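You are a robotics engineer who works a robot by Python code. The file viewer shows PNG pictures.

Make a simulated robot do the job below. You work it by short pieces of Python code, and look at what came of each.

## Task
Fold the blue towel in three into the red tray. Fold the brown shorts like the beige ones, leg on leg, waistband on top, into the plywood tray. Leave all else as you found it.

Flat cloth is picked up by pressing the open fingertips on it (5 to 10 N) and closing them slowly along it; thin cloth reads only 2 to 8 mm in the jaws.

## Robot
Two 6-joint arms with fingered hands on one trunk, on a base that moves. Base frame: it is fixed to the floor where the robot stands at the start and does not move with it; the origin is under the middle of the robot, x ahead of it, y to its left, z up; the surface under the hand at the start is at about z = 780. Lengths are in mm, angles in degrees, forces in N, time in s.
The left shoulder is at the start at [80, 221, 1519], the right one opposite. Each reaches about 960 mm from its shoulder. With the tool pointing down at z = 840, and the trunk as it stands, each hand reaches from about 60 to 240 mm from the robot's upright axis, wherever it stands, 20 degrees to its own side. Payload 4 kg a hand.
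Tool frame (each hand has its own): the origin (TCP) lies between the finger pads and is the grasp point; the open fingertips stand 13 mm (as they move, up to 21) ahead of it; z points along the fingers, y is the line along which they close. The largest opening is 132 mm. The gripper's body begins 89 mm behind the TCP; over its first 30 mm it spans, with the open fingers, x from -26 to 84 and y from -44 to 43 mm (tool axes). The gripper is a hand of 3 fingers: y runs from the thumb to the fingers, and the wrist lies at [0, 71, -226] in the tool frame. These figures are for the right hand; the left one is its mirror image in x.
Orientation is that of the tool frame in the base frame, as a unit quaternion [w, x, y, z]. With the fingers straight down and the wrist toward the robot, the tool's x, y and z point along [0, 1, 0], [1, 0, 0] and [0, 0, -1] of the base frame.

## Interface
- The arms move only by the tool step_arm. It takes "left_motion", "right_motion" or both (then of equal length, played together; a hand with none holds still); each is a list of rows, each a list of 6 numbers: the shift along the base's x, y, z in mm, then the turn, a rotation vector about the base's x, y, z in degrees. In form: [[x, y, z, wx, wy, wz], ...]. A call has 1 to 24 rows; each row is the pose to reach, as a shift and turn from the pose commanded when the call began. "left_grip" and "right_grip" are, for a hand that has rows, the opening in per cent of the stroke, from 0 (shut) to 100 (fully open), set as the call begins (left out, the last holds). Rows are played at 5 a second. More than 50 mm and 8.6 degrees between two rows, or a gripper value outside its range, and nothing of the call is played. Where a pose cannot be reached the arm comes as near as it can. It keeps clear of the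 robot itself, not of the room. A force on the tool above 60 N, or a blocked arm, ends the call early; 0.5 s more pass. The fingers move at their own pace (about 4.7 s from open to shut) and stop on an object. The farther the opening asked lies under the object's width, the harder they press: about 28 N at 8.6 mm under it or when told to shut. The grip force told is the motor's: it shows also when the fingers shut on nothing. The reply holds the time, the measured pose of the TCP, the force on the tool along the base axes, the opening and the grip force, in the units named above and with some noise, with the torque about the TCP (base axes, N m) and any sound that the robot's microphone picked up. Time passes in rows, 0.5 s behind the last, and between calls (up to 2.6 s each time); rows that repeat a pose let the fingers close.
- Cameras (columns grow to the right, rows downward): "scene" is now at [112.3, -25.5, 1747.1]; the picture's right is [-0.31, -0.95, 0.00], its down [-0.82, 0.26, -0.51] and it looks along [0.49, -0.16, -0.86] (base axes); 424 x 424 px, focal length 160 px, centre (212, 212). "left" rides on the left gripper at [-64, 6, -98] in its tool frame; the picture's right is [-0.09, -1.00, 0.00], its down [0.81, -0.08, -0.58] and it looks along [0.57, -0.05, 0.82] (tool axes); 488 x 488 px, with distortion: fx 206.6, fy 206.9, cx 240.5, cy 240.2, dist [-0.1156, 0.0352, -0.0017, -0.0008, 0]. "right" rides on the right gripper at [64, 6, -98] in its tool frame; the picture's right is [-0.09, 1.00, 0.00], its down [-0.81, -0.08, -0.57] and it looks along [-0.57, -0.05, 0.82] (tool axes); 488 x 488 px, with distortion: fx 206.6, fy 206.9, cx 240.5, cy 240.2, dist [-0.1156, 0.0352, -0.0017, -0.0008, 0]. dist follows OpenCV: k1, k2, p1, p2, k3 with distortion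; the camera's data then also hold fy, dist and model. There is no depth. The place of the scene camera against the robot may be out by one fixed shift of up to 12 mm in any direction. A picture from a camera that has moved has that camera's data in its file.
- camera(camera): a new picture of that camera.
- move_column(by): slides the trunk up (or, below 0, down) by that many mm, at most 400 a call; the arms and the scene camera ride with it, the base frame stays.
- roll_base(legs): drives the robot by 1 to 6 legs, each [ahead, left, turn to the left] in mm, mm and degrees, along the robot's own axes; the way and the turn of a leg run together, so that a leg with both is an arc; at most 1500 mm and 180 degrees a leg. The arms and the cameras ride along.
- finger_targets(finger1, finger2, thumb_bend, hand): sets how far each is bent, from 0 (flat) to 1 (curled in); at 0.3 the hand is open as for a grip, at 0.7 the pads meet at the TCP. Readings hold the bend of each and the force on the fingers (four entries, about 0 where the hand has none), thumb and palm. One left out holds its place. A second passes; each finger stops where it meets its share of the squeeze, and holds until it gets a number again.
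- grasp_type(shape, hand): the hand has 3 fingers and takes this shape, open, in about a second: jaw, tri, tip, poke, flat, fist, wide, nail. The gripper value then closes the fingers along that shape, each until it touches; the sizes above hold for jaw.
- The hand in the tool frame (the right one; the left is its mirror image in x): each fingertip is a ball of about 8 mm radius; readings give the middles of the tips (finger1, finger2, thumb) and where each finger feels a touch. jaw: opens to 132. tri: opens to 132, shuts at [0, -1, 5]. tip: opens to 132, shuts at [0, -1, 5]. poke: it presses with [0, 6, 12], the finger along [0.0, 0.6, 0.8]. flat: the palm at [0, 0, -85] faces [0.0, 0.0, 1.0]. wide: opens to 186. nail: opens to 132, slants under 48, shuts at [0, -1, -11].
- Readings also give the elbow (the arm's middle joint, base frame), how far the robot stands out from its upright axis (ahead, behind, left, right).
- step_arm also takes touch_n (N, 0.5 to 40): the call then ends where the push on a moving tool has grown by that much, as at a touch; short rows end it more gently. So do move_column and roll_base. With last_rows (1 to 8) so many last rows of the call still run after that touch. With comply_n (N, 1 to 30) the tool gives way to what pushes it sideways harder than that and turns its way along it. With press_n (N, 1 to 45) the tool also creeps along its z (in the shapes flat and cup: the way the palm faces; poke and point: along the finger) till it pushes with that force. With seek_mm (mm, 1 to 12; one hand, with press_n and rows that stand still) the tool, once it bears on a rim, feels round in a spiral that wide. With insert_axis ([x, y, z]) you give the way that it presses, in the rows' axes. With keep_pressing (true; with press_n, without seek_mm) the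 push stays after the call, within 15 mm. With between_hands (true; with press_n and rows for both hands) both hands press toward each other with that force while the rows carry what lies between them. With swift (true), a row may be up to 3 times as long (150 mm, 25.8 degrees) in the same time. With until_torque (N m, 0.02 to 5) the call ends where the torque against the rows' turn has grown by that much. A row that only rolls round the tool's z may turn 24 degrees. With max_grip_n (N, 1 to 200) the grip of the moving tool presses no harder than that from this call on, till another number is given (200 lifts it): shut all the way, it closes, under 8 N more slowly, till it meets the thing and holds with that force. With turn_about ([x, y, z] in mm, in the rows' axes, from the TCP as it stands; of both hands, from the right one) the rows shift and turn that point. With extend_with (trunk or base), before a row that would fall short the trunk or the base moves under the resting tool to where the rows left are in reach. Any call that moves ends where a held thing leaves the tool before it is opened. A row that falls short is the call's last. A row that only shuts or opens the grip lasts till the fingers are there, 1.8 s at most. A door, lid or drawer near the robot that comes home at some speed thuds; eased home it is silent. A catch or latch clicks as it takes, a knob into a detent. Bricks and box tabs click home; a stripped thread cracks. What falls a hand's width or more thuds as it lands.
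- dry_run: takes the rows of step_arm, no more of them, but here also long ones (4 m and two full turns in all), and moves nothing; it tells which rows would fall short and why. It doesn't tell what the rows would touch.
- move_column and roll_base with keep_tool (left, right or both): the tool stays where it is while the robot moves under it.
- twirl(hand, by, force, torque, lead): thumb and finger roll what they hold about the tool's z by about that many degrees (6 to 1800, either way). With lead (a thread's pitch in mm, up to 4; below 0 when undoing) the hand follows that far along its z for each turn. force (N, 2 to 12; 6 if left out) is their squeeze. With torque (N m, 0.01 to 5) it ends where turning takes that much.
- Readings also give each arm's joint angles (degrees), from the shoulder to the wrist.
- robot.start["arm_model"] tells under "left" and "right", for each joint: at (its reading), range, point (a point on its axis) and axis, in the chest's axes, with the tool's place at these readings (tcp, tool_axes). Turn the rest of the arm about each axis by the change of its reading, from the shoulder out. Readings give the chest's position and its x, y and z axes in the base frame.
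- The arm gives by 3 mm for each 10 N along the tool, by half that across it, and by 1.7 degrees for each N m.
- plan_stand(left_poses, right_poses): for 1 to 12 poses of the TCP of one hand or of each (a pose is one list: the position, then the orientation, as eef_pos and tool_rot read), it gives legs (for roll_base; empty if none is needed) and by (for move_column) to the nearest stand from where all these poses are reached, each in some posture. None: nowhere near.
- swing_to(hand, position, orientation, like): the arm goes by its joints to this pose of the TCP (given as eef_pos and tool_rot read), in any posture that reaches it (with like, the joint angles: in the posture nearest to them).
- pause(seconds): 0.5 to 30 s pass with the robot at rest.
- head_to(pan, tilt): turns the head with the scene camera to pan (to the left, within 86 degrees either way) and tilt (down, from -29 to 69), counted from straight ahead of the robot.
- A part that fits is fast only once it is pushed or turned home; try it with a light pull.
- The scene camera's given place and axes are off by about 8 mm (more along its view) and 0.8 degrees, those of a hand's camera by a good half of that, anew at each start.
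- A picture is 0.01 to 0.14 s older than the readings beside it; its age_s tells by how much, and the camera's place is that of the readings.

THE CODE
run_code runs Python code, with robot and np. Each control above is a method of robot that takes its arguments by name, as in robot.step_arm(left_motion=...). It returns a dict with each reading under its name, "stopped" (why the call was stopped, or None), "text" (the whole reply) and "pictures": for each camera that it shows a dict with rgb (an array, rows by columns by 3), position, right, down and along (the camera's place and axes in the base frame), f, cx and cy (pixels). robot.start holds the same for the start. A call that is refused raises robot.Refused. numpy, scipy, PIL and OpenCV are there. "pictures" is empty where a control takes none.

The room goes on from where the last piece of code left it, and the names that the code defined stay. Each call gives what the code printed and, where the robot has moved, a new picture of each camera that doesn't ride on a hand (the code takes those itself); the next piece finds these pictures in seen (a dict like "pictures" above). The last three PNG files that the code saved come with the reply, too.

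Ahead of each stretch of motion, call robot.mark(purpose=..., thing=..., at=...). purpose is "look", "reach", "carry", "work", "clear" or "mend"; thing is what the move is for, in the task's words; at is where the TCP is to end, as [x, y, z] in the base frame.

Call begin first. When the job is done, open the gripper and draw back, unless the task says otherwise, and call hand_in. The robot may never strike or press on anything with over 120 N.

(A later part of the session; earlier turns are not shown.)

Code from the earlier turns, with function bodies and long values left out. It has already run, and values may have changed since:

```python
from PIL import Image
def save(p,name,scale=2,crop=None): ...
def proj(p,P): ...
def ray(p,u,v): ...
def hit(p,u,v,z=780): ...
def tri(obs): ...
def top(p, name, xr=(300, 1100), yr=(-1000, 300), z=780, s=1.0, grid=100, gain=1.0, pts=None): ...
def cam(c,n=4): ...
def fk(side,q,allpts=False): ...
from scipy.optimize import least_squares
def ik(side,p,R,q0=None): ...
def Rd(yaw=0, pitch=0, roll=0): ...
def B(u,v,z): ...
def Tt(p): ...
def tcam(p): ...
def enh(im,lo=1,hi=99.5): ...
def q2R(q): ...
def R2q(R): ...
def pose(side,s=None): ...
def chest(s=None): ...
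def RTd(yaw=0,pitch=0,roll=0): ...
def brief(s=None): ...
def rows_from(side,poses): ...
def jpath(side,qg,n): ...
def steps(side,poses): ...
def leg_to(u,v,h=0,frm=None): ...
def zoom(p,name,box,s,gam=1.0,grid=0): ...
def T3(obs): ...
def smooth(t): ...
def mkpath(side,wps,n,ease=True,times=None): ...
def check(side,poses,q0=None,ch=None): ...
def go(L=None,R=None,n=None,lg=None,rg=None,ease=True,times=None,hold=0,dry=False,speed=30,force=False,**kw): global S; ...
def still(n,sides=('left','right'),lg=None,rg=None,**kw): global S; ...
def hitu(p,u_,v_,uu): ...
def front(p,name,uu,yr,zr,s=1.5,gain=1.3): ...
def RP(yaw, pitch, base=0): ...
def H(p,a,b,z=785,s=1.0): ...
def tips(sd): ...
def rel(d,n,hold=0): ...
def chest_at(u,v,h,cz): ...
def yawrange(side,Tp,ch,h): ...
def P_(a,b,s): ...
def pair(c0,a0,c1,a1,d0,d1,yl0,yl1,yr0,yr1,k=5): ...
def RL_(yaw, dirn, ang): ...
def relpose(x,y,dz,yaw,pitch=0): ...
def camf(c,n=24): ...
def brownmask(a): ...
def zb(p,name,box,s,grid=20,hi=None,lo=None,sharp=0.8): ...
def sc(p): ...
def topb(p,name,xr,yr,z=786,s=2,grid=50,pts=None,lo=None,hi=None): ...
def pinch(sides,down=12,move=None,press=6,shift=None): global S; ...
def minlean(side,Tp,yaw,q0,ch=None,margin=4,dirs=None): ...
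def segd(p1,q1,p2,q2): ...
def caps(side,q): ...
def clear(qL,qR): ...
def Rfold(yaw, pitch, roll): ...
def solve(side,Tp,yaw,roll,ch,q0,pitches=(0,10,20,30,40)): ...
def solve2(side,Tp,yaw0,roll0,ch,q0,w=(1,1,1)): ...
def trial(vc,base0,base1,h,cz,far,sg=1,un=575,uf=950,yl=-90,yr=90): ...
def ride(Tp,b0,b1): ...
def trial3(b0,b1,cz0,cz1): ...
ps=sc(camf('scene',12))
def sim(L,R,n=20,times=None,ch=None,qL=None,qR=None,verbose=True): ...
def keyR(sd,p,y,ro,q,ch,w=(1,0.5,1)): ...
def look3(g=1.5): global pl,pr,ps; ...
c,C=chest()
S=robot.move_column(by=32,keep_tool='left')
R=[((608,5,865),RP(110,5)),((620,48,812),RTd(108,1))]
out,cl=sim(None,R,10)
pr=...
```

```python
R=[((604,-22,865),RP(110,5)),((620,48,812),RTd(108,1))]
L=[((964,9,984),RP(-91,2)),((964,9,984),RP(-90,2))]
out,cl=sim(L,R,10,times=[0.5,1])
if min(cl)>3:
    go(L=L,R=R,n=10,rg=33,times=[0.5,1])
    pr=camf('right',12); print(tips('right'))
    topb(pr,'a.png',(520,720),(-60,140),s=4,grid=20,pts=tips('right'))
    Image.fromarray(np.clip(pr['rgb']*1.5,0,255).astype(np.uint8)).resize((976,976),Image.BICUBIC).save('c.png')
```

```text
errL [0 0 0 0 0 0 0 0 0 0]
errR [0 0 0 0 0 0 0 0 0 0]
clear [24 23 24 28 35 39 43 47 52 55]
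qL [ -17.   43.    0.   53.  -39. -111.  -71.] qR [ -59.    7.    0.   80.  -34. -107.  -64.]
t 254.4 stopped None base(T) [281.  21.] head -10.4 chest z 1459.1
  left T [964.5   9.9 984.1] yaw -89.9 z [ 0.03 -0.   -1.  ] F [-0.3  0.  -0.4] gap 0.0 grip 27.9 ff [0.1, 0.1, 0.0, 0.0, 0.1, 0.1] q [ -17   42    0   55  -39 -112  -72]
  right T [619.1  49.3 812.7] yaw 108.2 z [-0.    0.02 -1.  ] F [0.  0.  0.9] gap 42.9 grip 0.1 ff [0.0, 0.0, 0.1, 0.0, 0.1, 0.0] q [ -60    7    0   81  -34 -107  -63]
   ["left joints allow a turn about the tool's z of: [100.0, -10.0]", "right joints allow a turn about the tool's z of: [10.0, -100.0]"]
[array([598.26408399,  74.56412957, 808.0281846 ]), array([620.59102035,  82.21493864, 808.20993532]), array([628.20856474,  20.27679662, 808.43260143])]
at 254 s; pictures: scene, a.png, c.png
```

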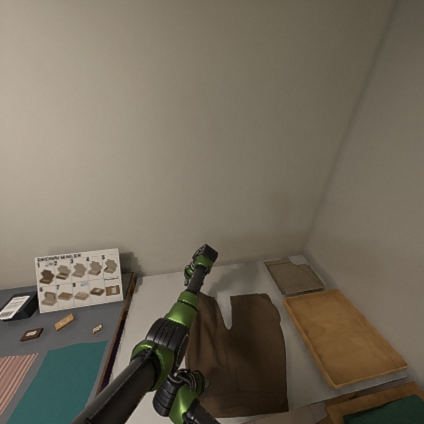

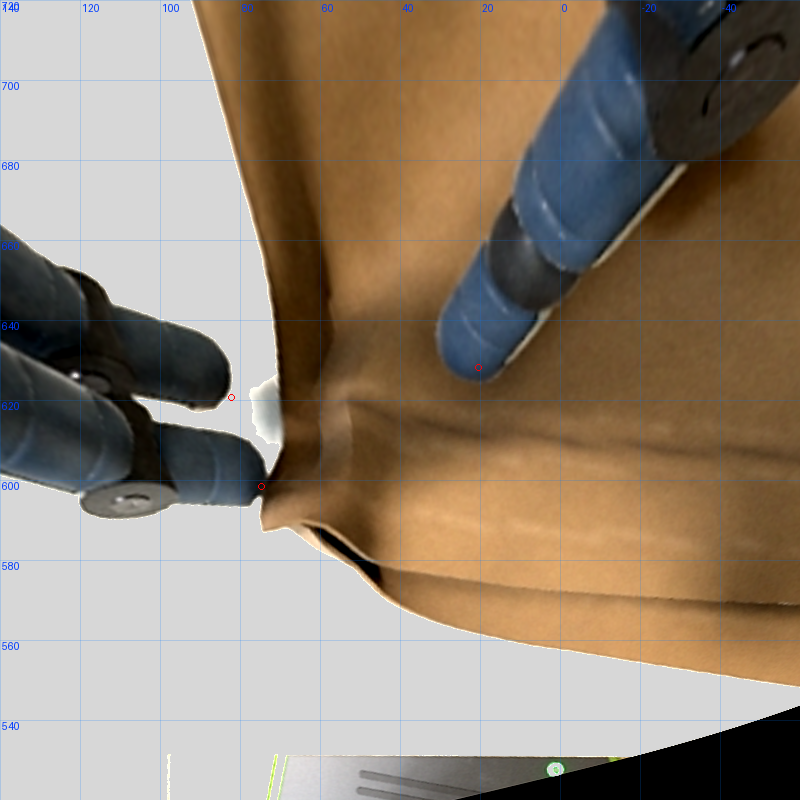

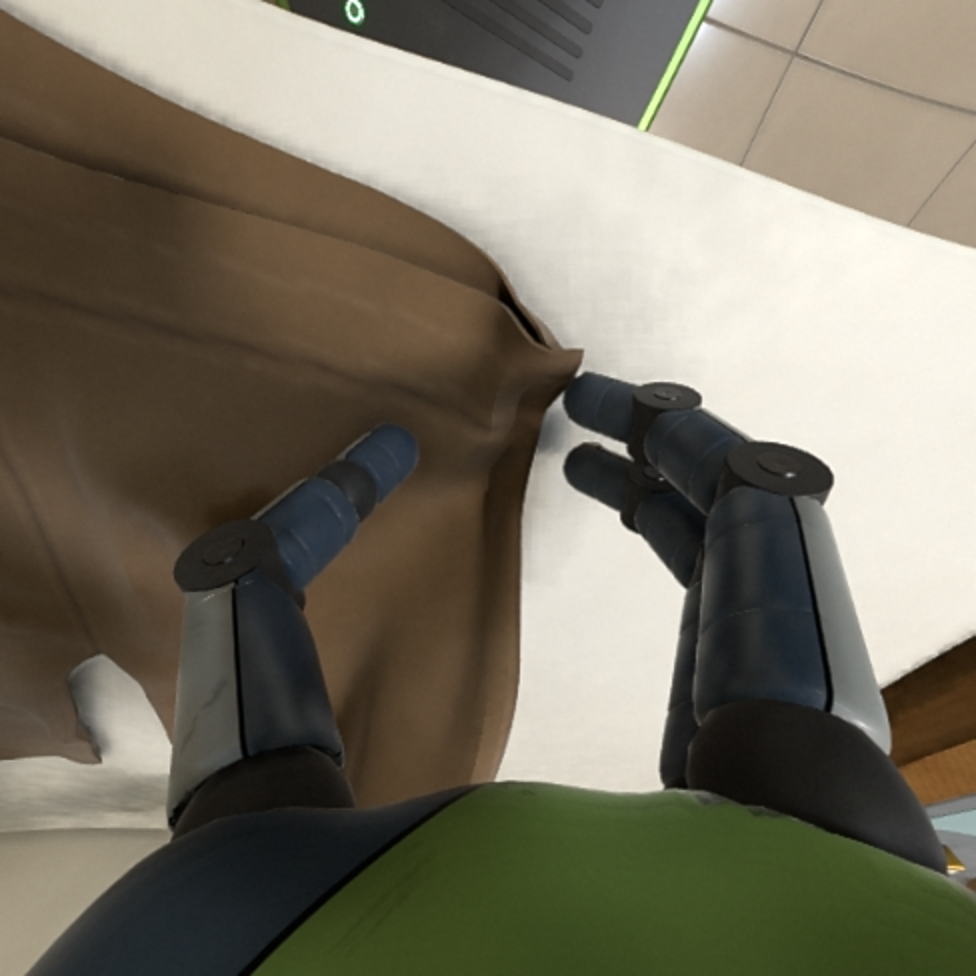

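```python
pinch(('right',),down=15,move={'right':-1.0},press=7,shift={'right':(4,7)})
pr=camf('right',8)
Image.fromarray(np.clip(pr['rgb']*1.5,0,255).astype(np.uint8)).resize((976,976),Image.BICUBIC).save('c.png')
print(S['right_fingertips'],S['right_bend'])
```

```text
t 255.7 stopped None base(T) [281.  21.] head -10.4 chest z 1459.3
  left T [963.9   9.7 984.2] yaw -89.9 z [ 0.03 -0.   -1.  ] F [-0.3 -0.2 -0.3] gap 0.0 grip 27.4 ff [0.1, 0.0, 0.0, 0.0, 0.0, 0.1] q [ -17   42    0   55  -39 -111  -72]
  right T [623.5  56.  796. ] yaw 108.1 z [-0.    0.01 -1.  ] F [-1.5 -1.9  9.6] gap 44.1 grip 0.1 ff [0.0, 0.0, 0.0, 0.1, 0.0, 0.0] q [ -60    9    0   76  -34 -105  -61]
   ["right joints allow a turn about the tool's z of: [20.0, -100.0]"]
t 258.4 stopped None base(T) [281.  21.] head -10.4 chest z 1459.2
  left T [964.5   9.3 983.9] yaw -89.9 z [ 0.03 -0.   -1.  ] F [ 0.1  0.  -1.2] gap 0.0 grip 28.3 ff [0.0, 0.1, 0.1, 0.1, 0.1, 0.1] q [ -17   42    0   55  -39 -111  -72]
  right T [631.1  37.1 795.6] yaw 108.2 z [-0.01  0.02 -1.  ] F [-0.8 -0.1  5.5] gap 0.8 grip 27.8 ff [0.1, 0.1, 0.1, 0.1, 0.1, 0.0] q [ -58    7    0   78  -34 -104  -64]
   ["right joints allow a turn about the tool's z of: [30.0, -100.0]"]
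[[11.7, 3.6, 4.5], [-11.8, 3.5, 5.2], [0.2, -11.9, 2.8]] [0.71, 0.71, 0.67]
at 259 s; pictures: scene, c.png
```

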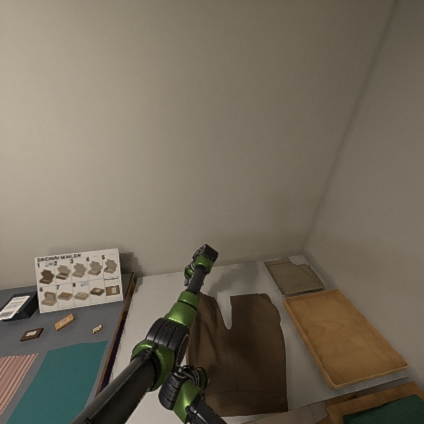

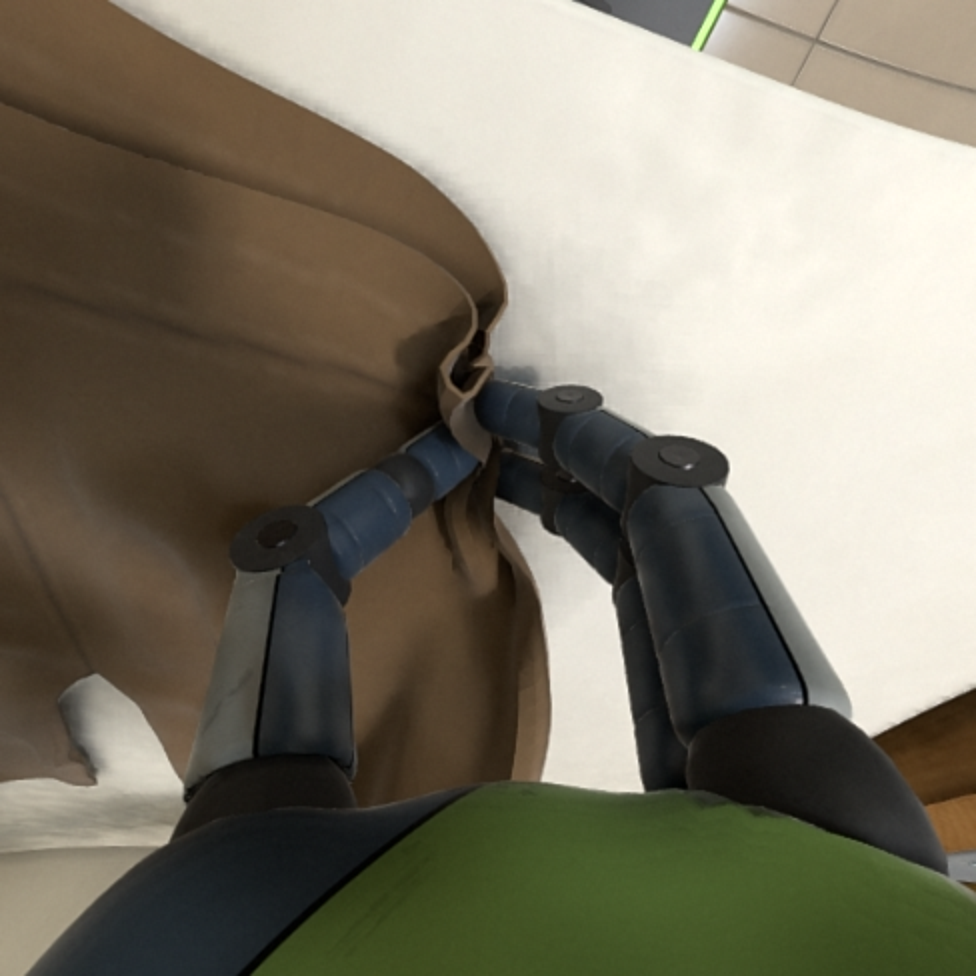

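```python
R=[]; qr=S['right_joint angles']
for r in ((616,10,850),(597,-45,915)):
    Rr,qr,e2,rv2=keyR('right',r,108,0,qr,chest()); R.append((r,Rr))
out,cl=sim(None,R,10)
robot.mark(purpose='work',thing='brown shorts',at=list(B(597,-45,915)))
if min(cl)>5: go(R=R,n=10); look3()
```

```text
errL [0 0 0 0 0 0 0 0 0 0]
errR [0 0 0 0 0 0 0 0 0 0]
clear [55 45 33 22 13 10 10 13 19 24]
qL [ -17.   42.    0.   55.  -39. -111.  -72.] qR [ -54.   -9.    0.  115.  -42. -112.  -78.]
t 261.0 stopped None base(T) [281.  21.] head -10.4 chest z 1459.2
  left T [964.3   8.9 984. ] yaw -89.9 z [ 0.03 -0.   -1.  ] F [ 0.2 -0.1 -0.7] gap 0.0 grip 27.5 ff [0.1, 0.1, 0.0, 0.0, 0.1, 0.1] q [ -17   42    0   55  -39 -112  -72]
  right T [595.3 -46.1 912.8] yaw 110.1 z [ 0.11  0.04 -0.99] F [ 0.1  0.5 -0.1] gap 0.8 grip 27.6 ff [0.0, 0.0, 0.0, 0.1, 0.1, 0.0] q [ -55  -10    0  115  -42 -112  -77]
   ["right joints allow a turn about the tool's z of: [0.0, -90.0]"]
at 262 s; pictures: scene, c.png, b.png
```

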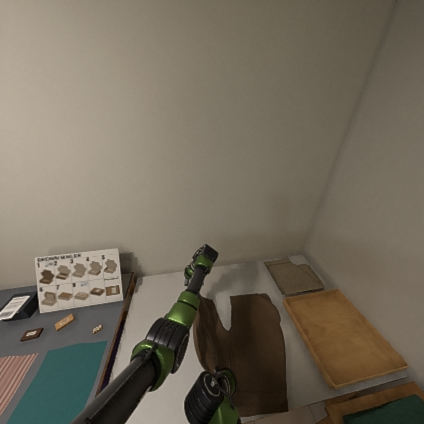

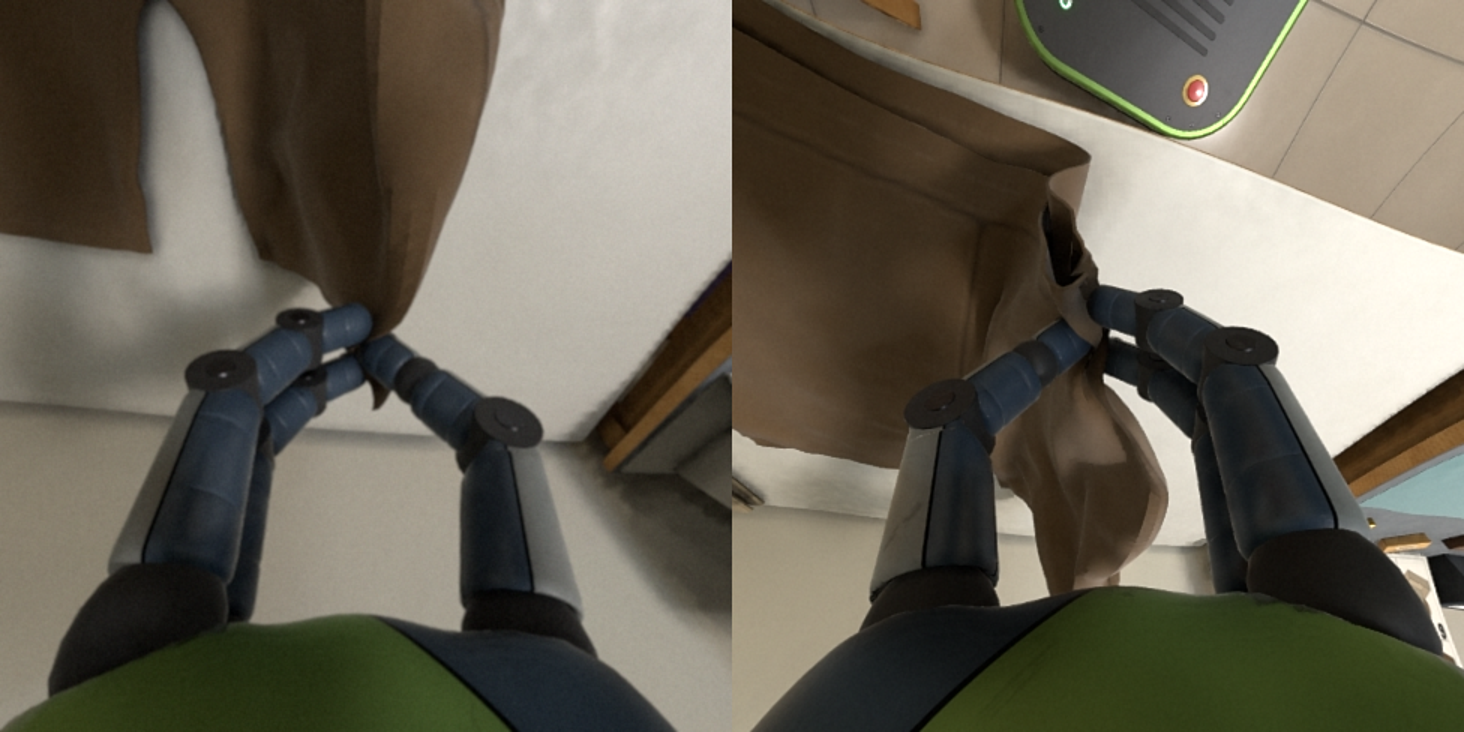

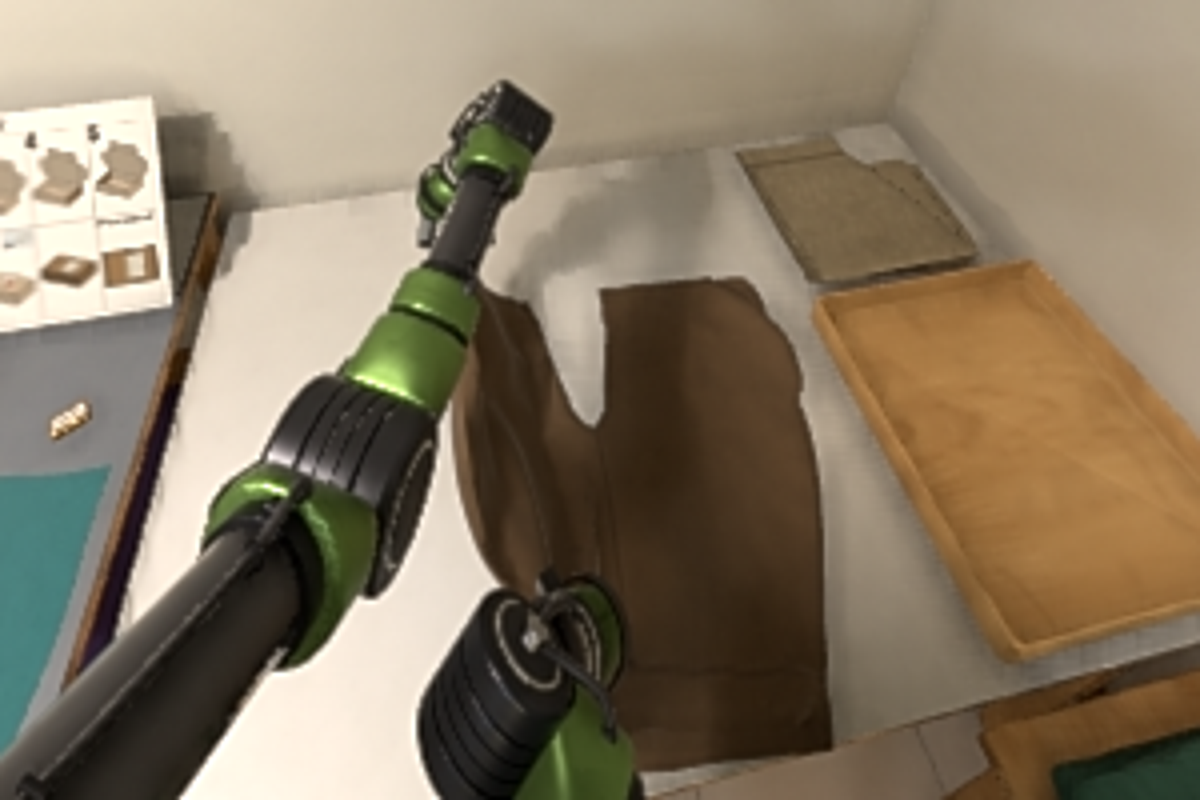

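```python
bnow=np.r_[Tt(list(S['robot x, y, heading'][:2])+[0])[:2],S['robot x, y, heading'][2]+12]
pL=Tt(pose('left')[0]); pR=Tt(pose('right')[0]); cz=S['chest position'][2]
for b1 in [(296,-82,-27),(300,-100,-26),(305,-110,-24),(296,-110,-27)]:
    print(b1,ride(pL,bnow,b1).round(),ride(pR,bnow,b1).round())
    for cz_,l,r in [(cz,(948,-350,930),(575,-270,880)),(cz,(945,-385,870),(572,-290,850)),(cz,(945,-400,815),(572,-300,812)),(cz-60,(945,-400,815),(572,-300,812)),(cz-100,(945,-400,815),(572,-300,812)),(cz-100,(945,-450,810),(565,-345,810))]:
        ch_=chest_at(*b1,cz_)
        ql,e,rv=solve2('left',l,-95,15,ch_,S['left_joint angles'],w=(1,0.5,1)); qr,e2,rv2=solve2('right',r,85,15,ch_,S['right_joint angles'],w=(1,0.5,1))
        print('   ',round(cz_),l,'eL%d'%e,rv.round(),'eR%d'%e2,rv2.round(),'c%d'%clear(ql,qr))
```

```text
(296, -82, -27) [ 947. -289.  984.] [ 578. -236.  913.]
    1459 (948, -350, 930) eL0 [-12. -19.  -5.] eR0 [ 0. -0. -0.] c62
    1459 (945, -385, 870) eL0 [-25. -25.  -9.] eR0 [-0. -0. -0.] c45
    1459 (945, -400, 815) eL0 [-40. -28. -14.] eR0 [-0.  0.  0.] c53
    1399 (945, -400, 815) eL0 [-27. -26. -10.] eR0 [-0. -0. -0.] c35
    1359 (945, -400, 815) eL0 [-21. -25.  -8.] eR0 [-0.  0.  0.] c30
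    1359 (945, -450, 810) eL0 [-32. -29. -12.] eR0 [-0. -0. -0.] c39
(300, -100, -26) [ 955. -295.  984.] [ 584. -249.  913.]
    1459 (948, -350, 930) eL0 [-10. -17.  -4.] eR0 [-0. -0. -0.] c66
    1459 (945, -385, 870) eL0 [-22. -24.  -8.] eR0 [ 0. -0. -0.] c46
    1459 (945, -400, 815) eL0 [-35. -27. -12.] eR0 [-0.  0.  0.] c48
    1399 (945, -400, 815) eL0 [-24. -25.  -9.] eR0 [0. 0. 0.] c35
    1359 (945, -400, 815) eL0 [-19. -23.  -7.] eR0 [ 0. -0.  0.] c32
    1359 (945, -450, 810) eL0 [-29. -27. -11.] eR0 [-0. -0. -0.] c37
(305, -110, -24) [ 966. -282.  984.] [ 594. -249.  913.]
    1459 (948, -350, 930) eL0 [-10. -16.  -4.] eR0 [-0.  0. -0.] c67
    1459 (945, -385, 870) eL0 [-21. -24.  -8.] eR0 [ 0.  0. -0.] c46
    1459 (945, -400, 815) eL0 [-34. -27. -12.] eR0 [-0.  0. -0.] c47
    1399 (945, -400, 815) eL0 [-23. -25.  -9.] eR0 [ 0.  0. -0.] c35
    1359 (945, -400, 815) eL0 [-18. -23.  -7.] eR0 [ 0. -1.  0.] c36
    1359 (945, -450, 810) eL0 [-28. -27. -11.] eR0 [-0.  0. -0.] c36
(296, -110, -27) [ 947. -317.  984.] [ 578. -264.  913.]
    1459 (948, -350, 930) eL0 [ -8. -15.  -4.] eR0 [ 0. -0.  0.] c69
    1459 (945, -385, 870) eL0 [-20. -23.  -8.] eR0 [ 0. -0.  0.] c47
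    1459 (945, -400, 815) eL0 [-32. -27. -12.] eR0 [ 0. -0. -0.] c45
    1399 (945, -400, 815) eL0 [-22. -24.  -8.] eR0 [ 0. -0.  0.] c35
    1359 (945, -400, 815) eL0 [-17. -22.  -7.] eR0 [ 0. -1.  0.] c36
    1359 (945, -450, 810) eL0 [-26. -27. -10.] eR0 [-0. -0.  0.] c35
at 262 s; pictures: none, as the robot has not moved
```

```python
b1=(298,-92,-26.5)
robot.mark(purpose='work',thing='brown shorts',at=list(B(*ride(pL,bnow,b1))))
S=robot.roll_base(legs=[leg_to(*b1)]); brief(); look3()
topb(ps,'a.png',(480,1100),(-560,160),s=1.3)
```

```text
t 264.1 stopped None base(T) [299. -85.] head -26.5 chest z 1459.1
  left T [ 952.1 -289.   984. ] yaw -105.9 z [ 0.03 -0.01 -1.  ] F [-0.4 -0.1 -0.5] gap 0.0 grip 27.7 ff [0.1, 0.0, 0.0, 0.0, 0.0, 0.1] q [ -17   42    0   55  -39 -112  -72]
  right T [ 583.  -240.3  913.1] yaw 94.1 z [ 0.12  0.01 -0.99] F [ 0.4  0.6 -0.4] gap 0.8 grip 28.0 ff [0.0, 0.0, 0.0, 0.0, 0.0, 0.0] q [ -55  -10    0  115  -42 -112  -77]
at 265 s; pictures: scene, c.png, b.png, a.png
```

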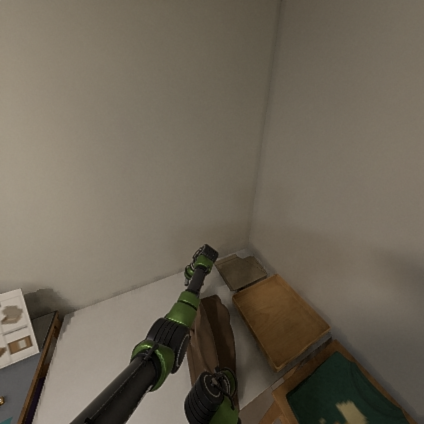

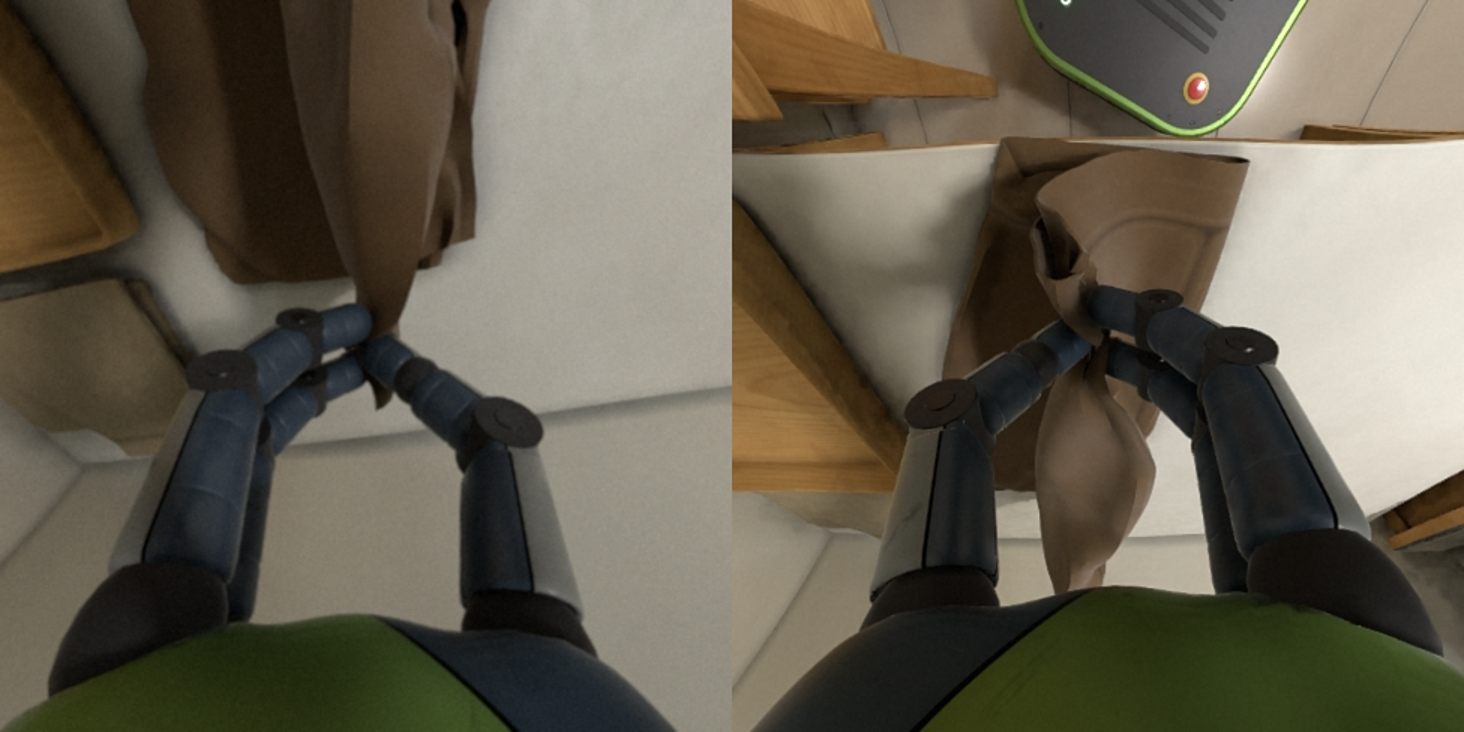

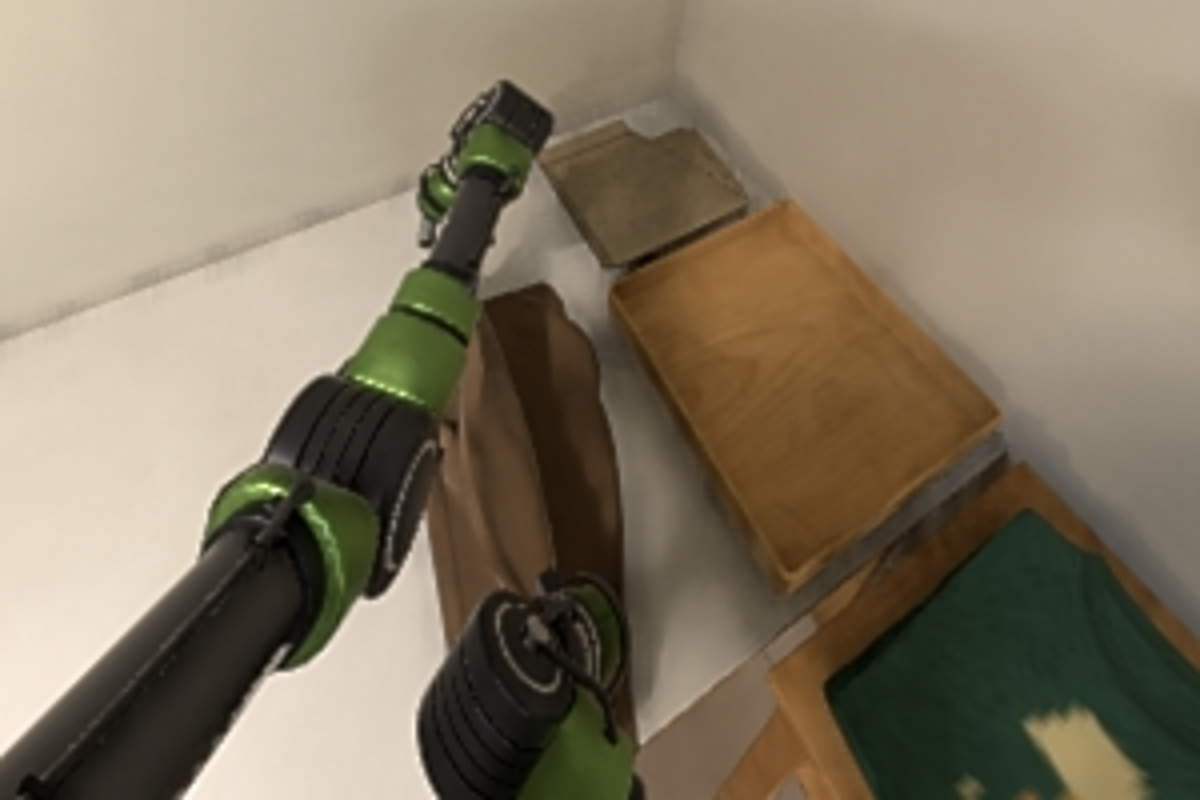

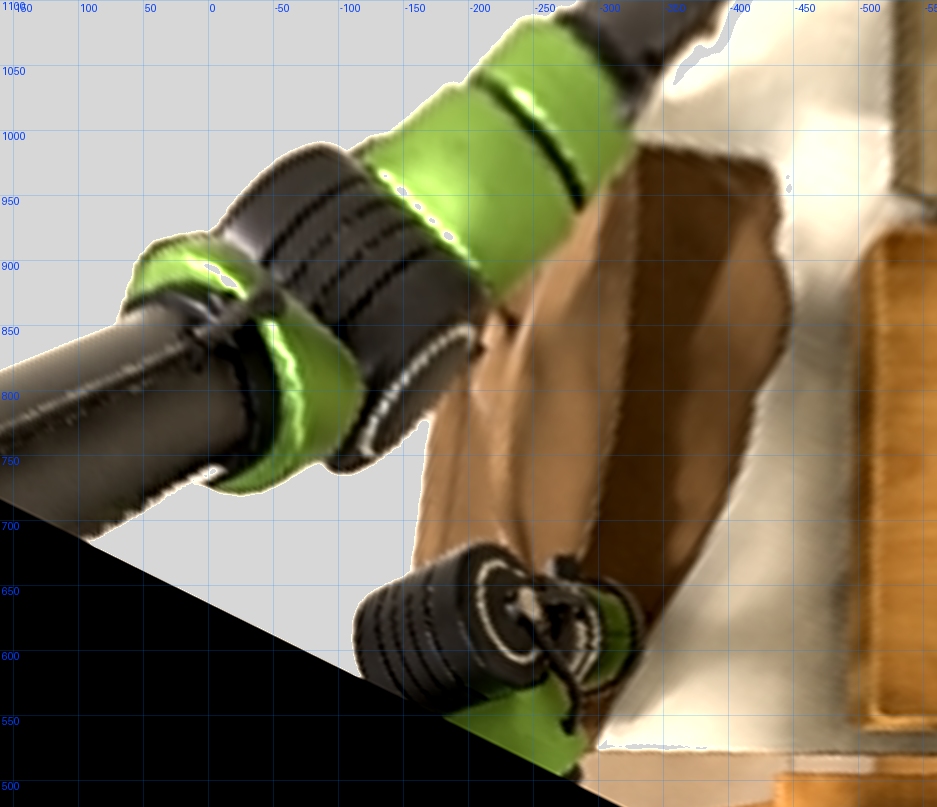

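```python
pl=camf('left',16); pr=camf('right',16)
topb(pl,'a.png',(700,1060),(-480,-100),s=2.6,grid=20)
topb(pr,'b.png',(490,850),(-460,-80),s=2.6,grid=20)
zb(pl,'c.png',(150,0,400,300),4)
```

```text
at 270 s; pictures: a.png, b.png, c.png
```

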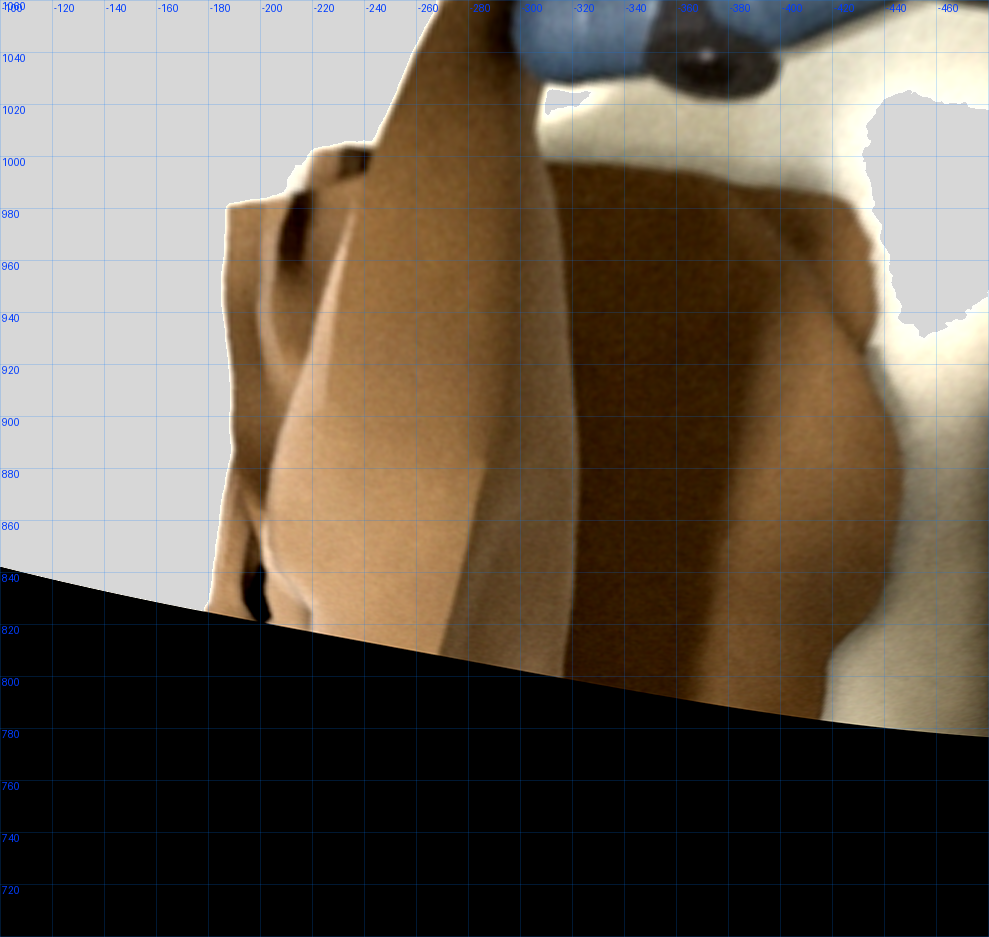

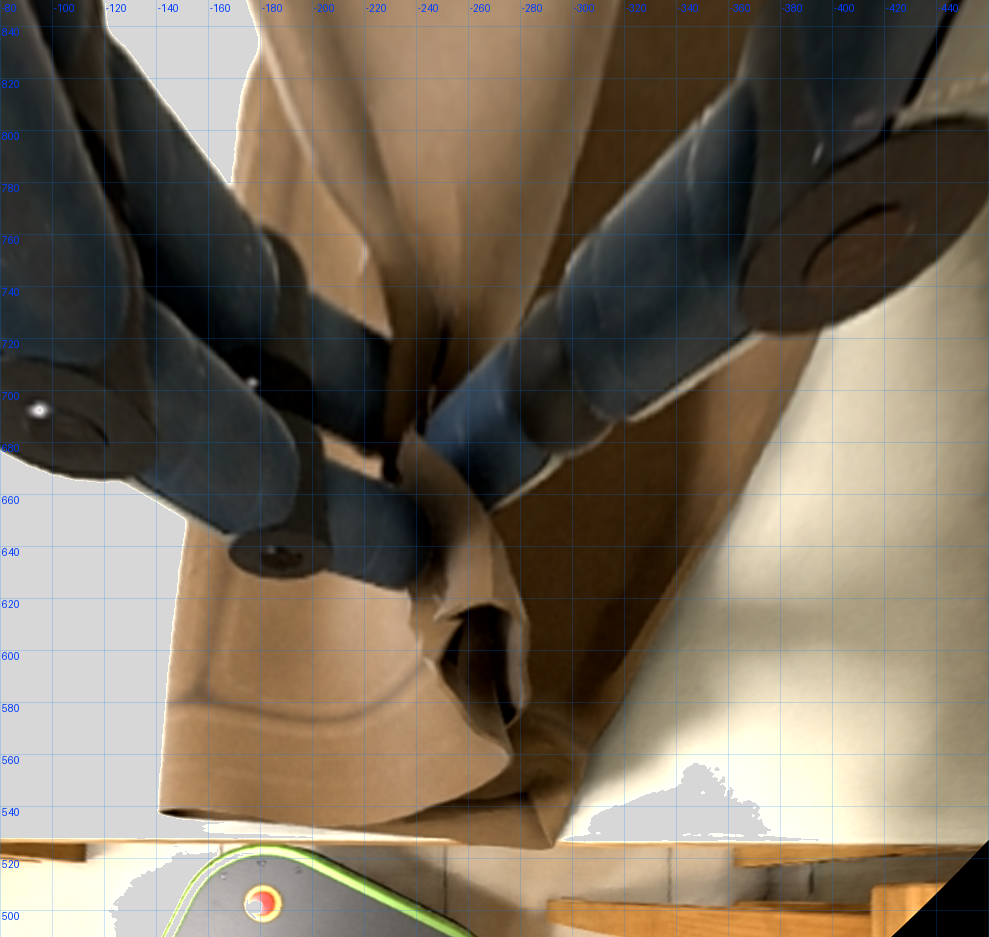

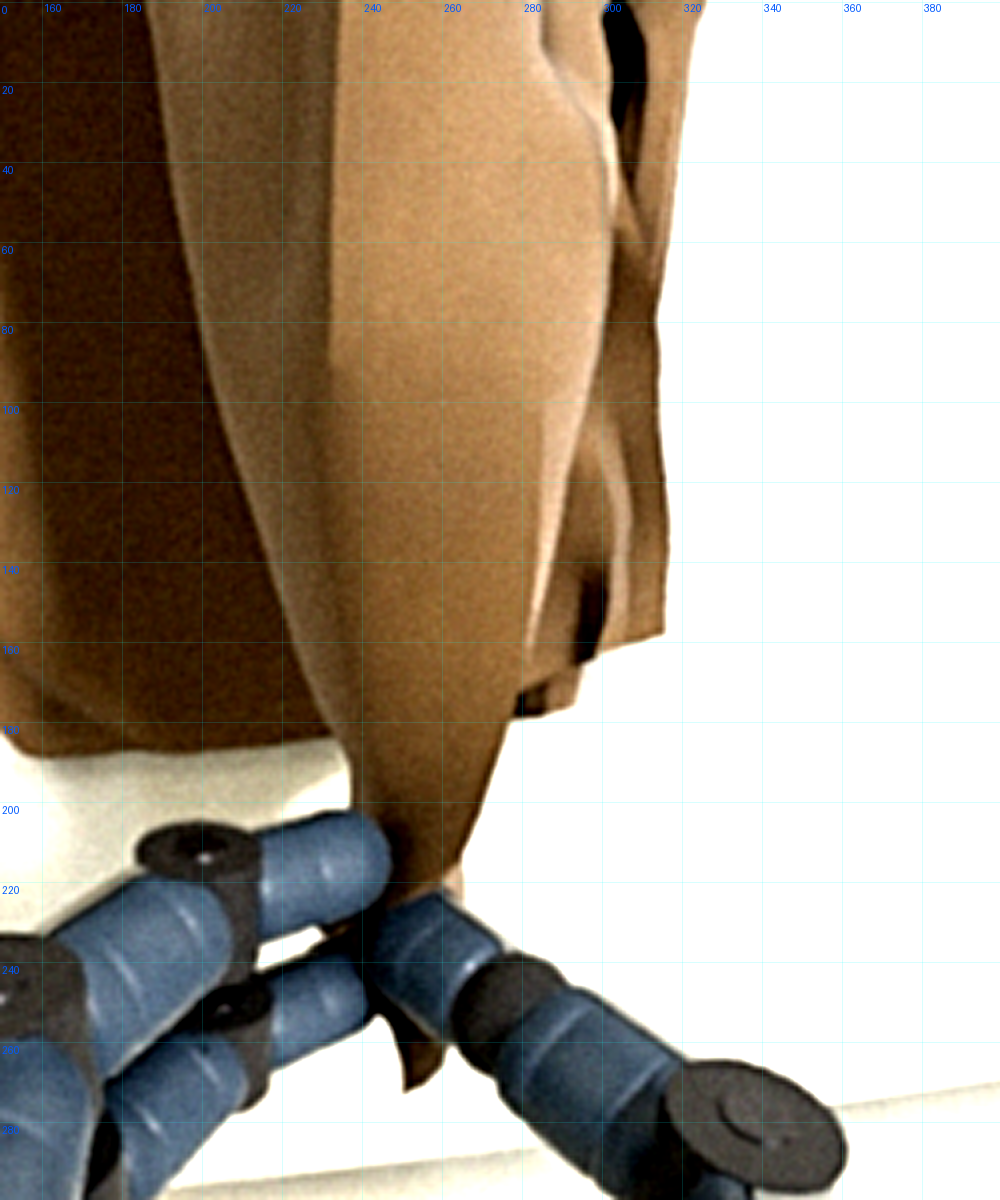

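```python
def basenow(): return np.r_[Tt(list(S['robot x, y, heading'][:2])+[0])[:2],S['robot x, y, heading'][2]+12]
def base_for(Lt,Rt):
    """base pose that carries the two hands (as they stand) nearest to the given u,v targets"""
    b=basenow(); pL=Tt(pose('left')[0]); pR=Tt(pose('right')[0])
    s=least_squares(lambda x: np.r_[ride(pL,b,x)[:2]-Lt,ride(pR,b,x)[:2]-Rt],b)
    return s.x,ride(pL,b,s.x),ride(pR,b,s.x)
x,l,r=base_for((960,-25),(588,-48)); print(x.round(1),l.round(),r.round())
robot.mark(purpose='mend',thing='brown shorts',at=list(B(*l)))
S=robot.roll_base(legs=[leg_to(*x)]); brief()
pl=camf('left',12); pr=camf('right',12)
topb(pl,'a.png',(700,1060),(-330,50),s=2.6,grid=20)
topb(pr,'b.png',(490,850),(-340,40),s=2.6,grid=20)
im=np.concatenate([pl['rgb'],pr['rgb']],1); Image.fromarray(np.clip(im*1.5,0,255).astype(np.uint8)).resize((1464,732),Image.BICUBIC).save('c.png')
```

```text
[280.   50.5 -15.5] [960. -25. 984.] [588. -48. 913.]
t 272.3 stopped None base(T) [279.  48.] head -15.6 chest z 1459.1
  left T [956.5 -28.9 983.7] yaw -95.0 z [ 0.03 -0.   -1.  ] F [ 0.1 -0.3 -0.2] gap 0.0 grip 28.0 ff [0.0, 0.1, 0.0, 0.0, 0.0, 0.0] q [ -17   42    0   55  -39 -111  -72]
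  right T [584.8 -50.4 912.8] yaw 104.9 z [ 0.11  0.03 -0.99] F [0.  0.9 0.1] gap 1.2 grip 27.8 ff [0.0, 0.0, 0.0, 0.0, 0.0, 0.1] q [ -55  -10    0  115  -42 -112  -77]
at 273 s; pictures: scene, a.png, b.png, c.png
```

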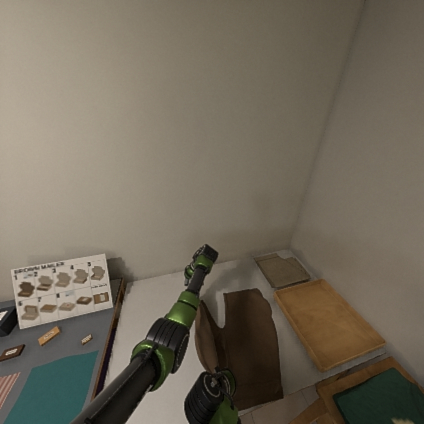

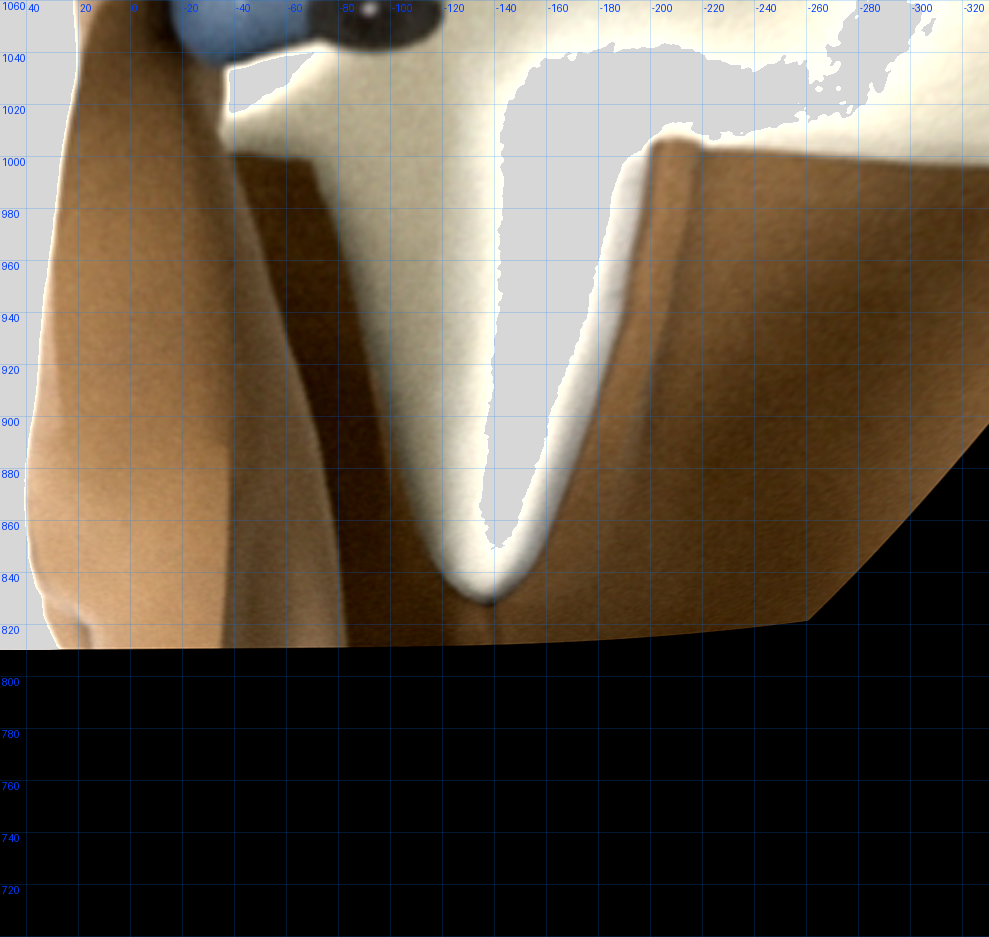

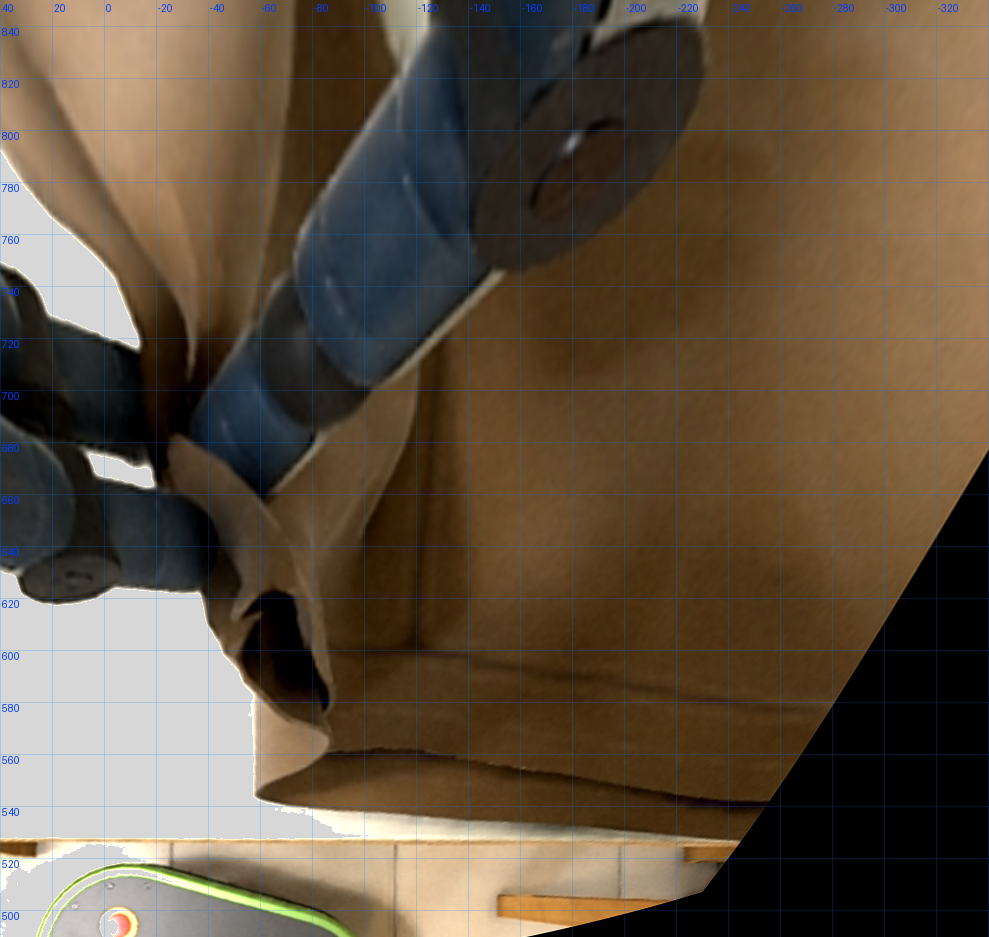

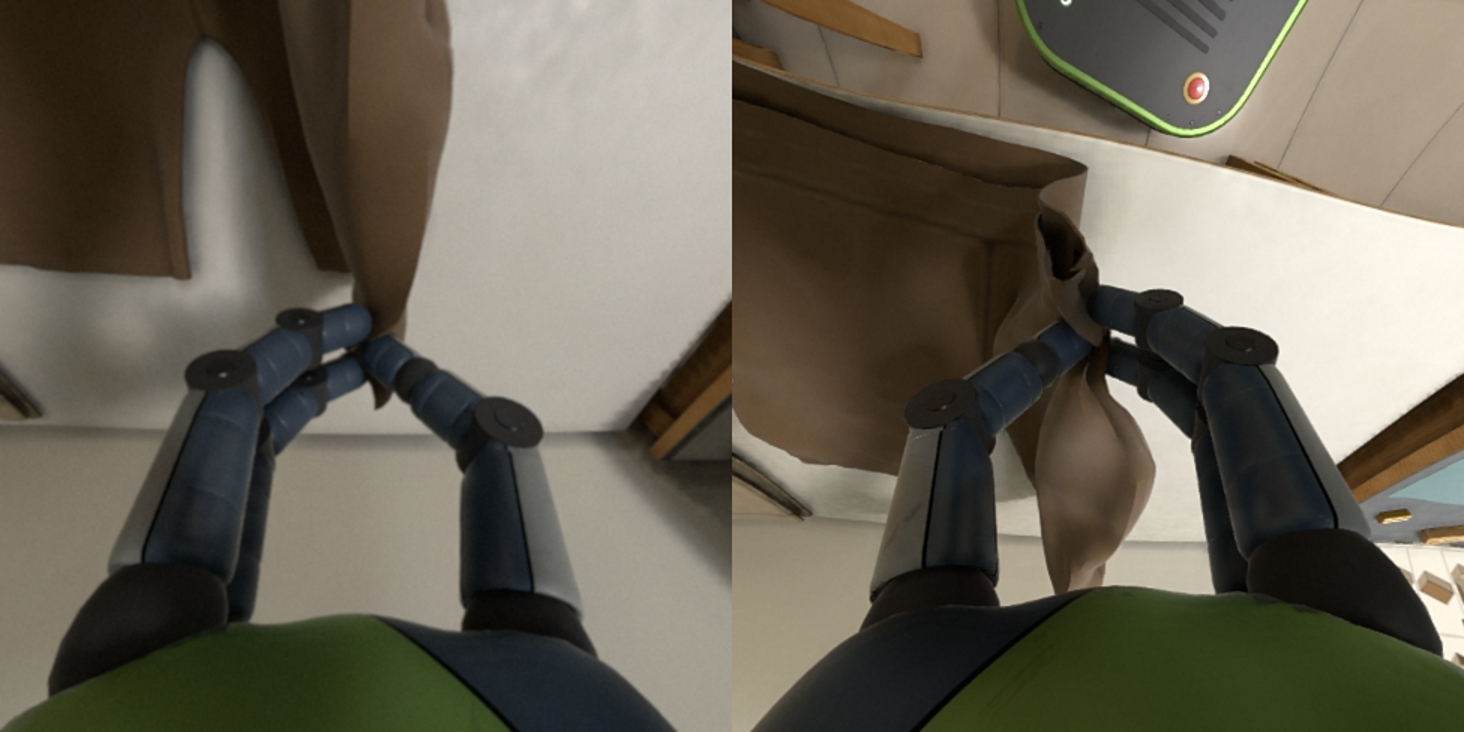

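```python
x,l,r=base_for((952,-180),(581,-145)); print(x.round(1),l.round(),r.round())
robot.mark(purpose='work',thing='brown shorts',at=list(B(*l)))
S=robot.roll_base(legs=[leg_to(*x)]); brief()
def look2(vl=(-400,-20),vr=(-380,0),ul=(700,1060),ur=(490,850)):
    global pl,pr
    pl=camf('left',12); pr=camf('right',12)
    topb(pl,'a.png',ul,vl,s=2.6,grid=20)
    topb(pr,'b.png',ur,vr,s=2.6,grid=20)
    im=np.concatenate([pl['rgb'],pr['rgb']],1); Image.fromarray(np.clip(im*1.5,0,255).astype(np.uint8)).resize((1464,732),Image.BICUBIC).save('c.png')
look2()
```

```text
[293.8  -1.9 -24.3] [ 952. -180.  984.] [ 581. -145.  913.]
t 275.3 stopped None base(T) [294.  -3.] head -24.0 chest z 1459.1
  left T [ 952.6 -176.2  984.4] yaw -103.7 z [ 0.03 -0.01 -1.  ] F [-0.5 -0.5 -0.6] gap 0.0 grip 28.5 ff [0.1, 0.1, 0.0, 0.0, 0.0, 0.0] q [ -17   42    0   55  -39 -112  -72]
  right T [ 581.7 -142.   913.3] yaw 96.3 z [ 0.12  0.01 -0.99] F [-0.   0.2  0.3] gap 1.2 grip 27.6 ff [0.0, 0.0, 0.0, 0.0, 0.0, 0.0] q [ -55  -10    0  115  -42 -112  -77]
at 276 s; pictures: scene, a.png, b.png, c.png
```

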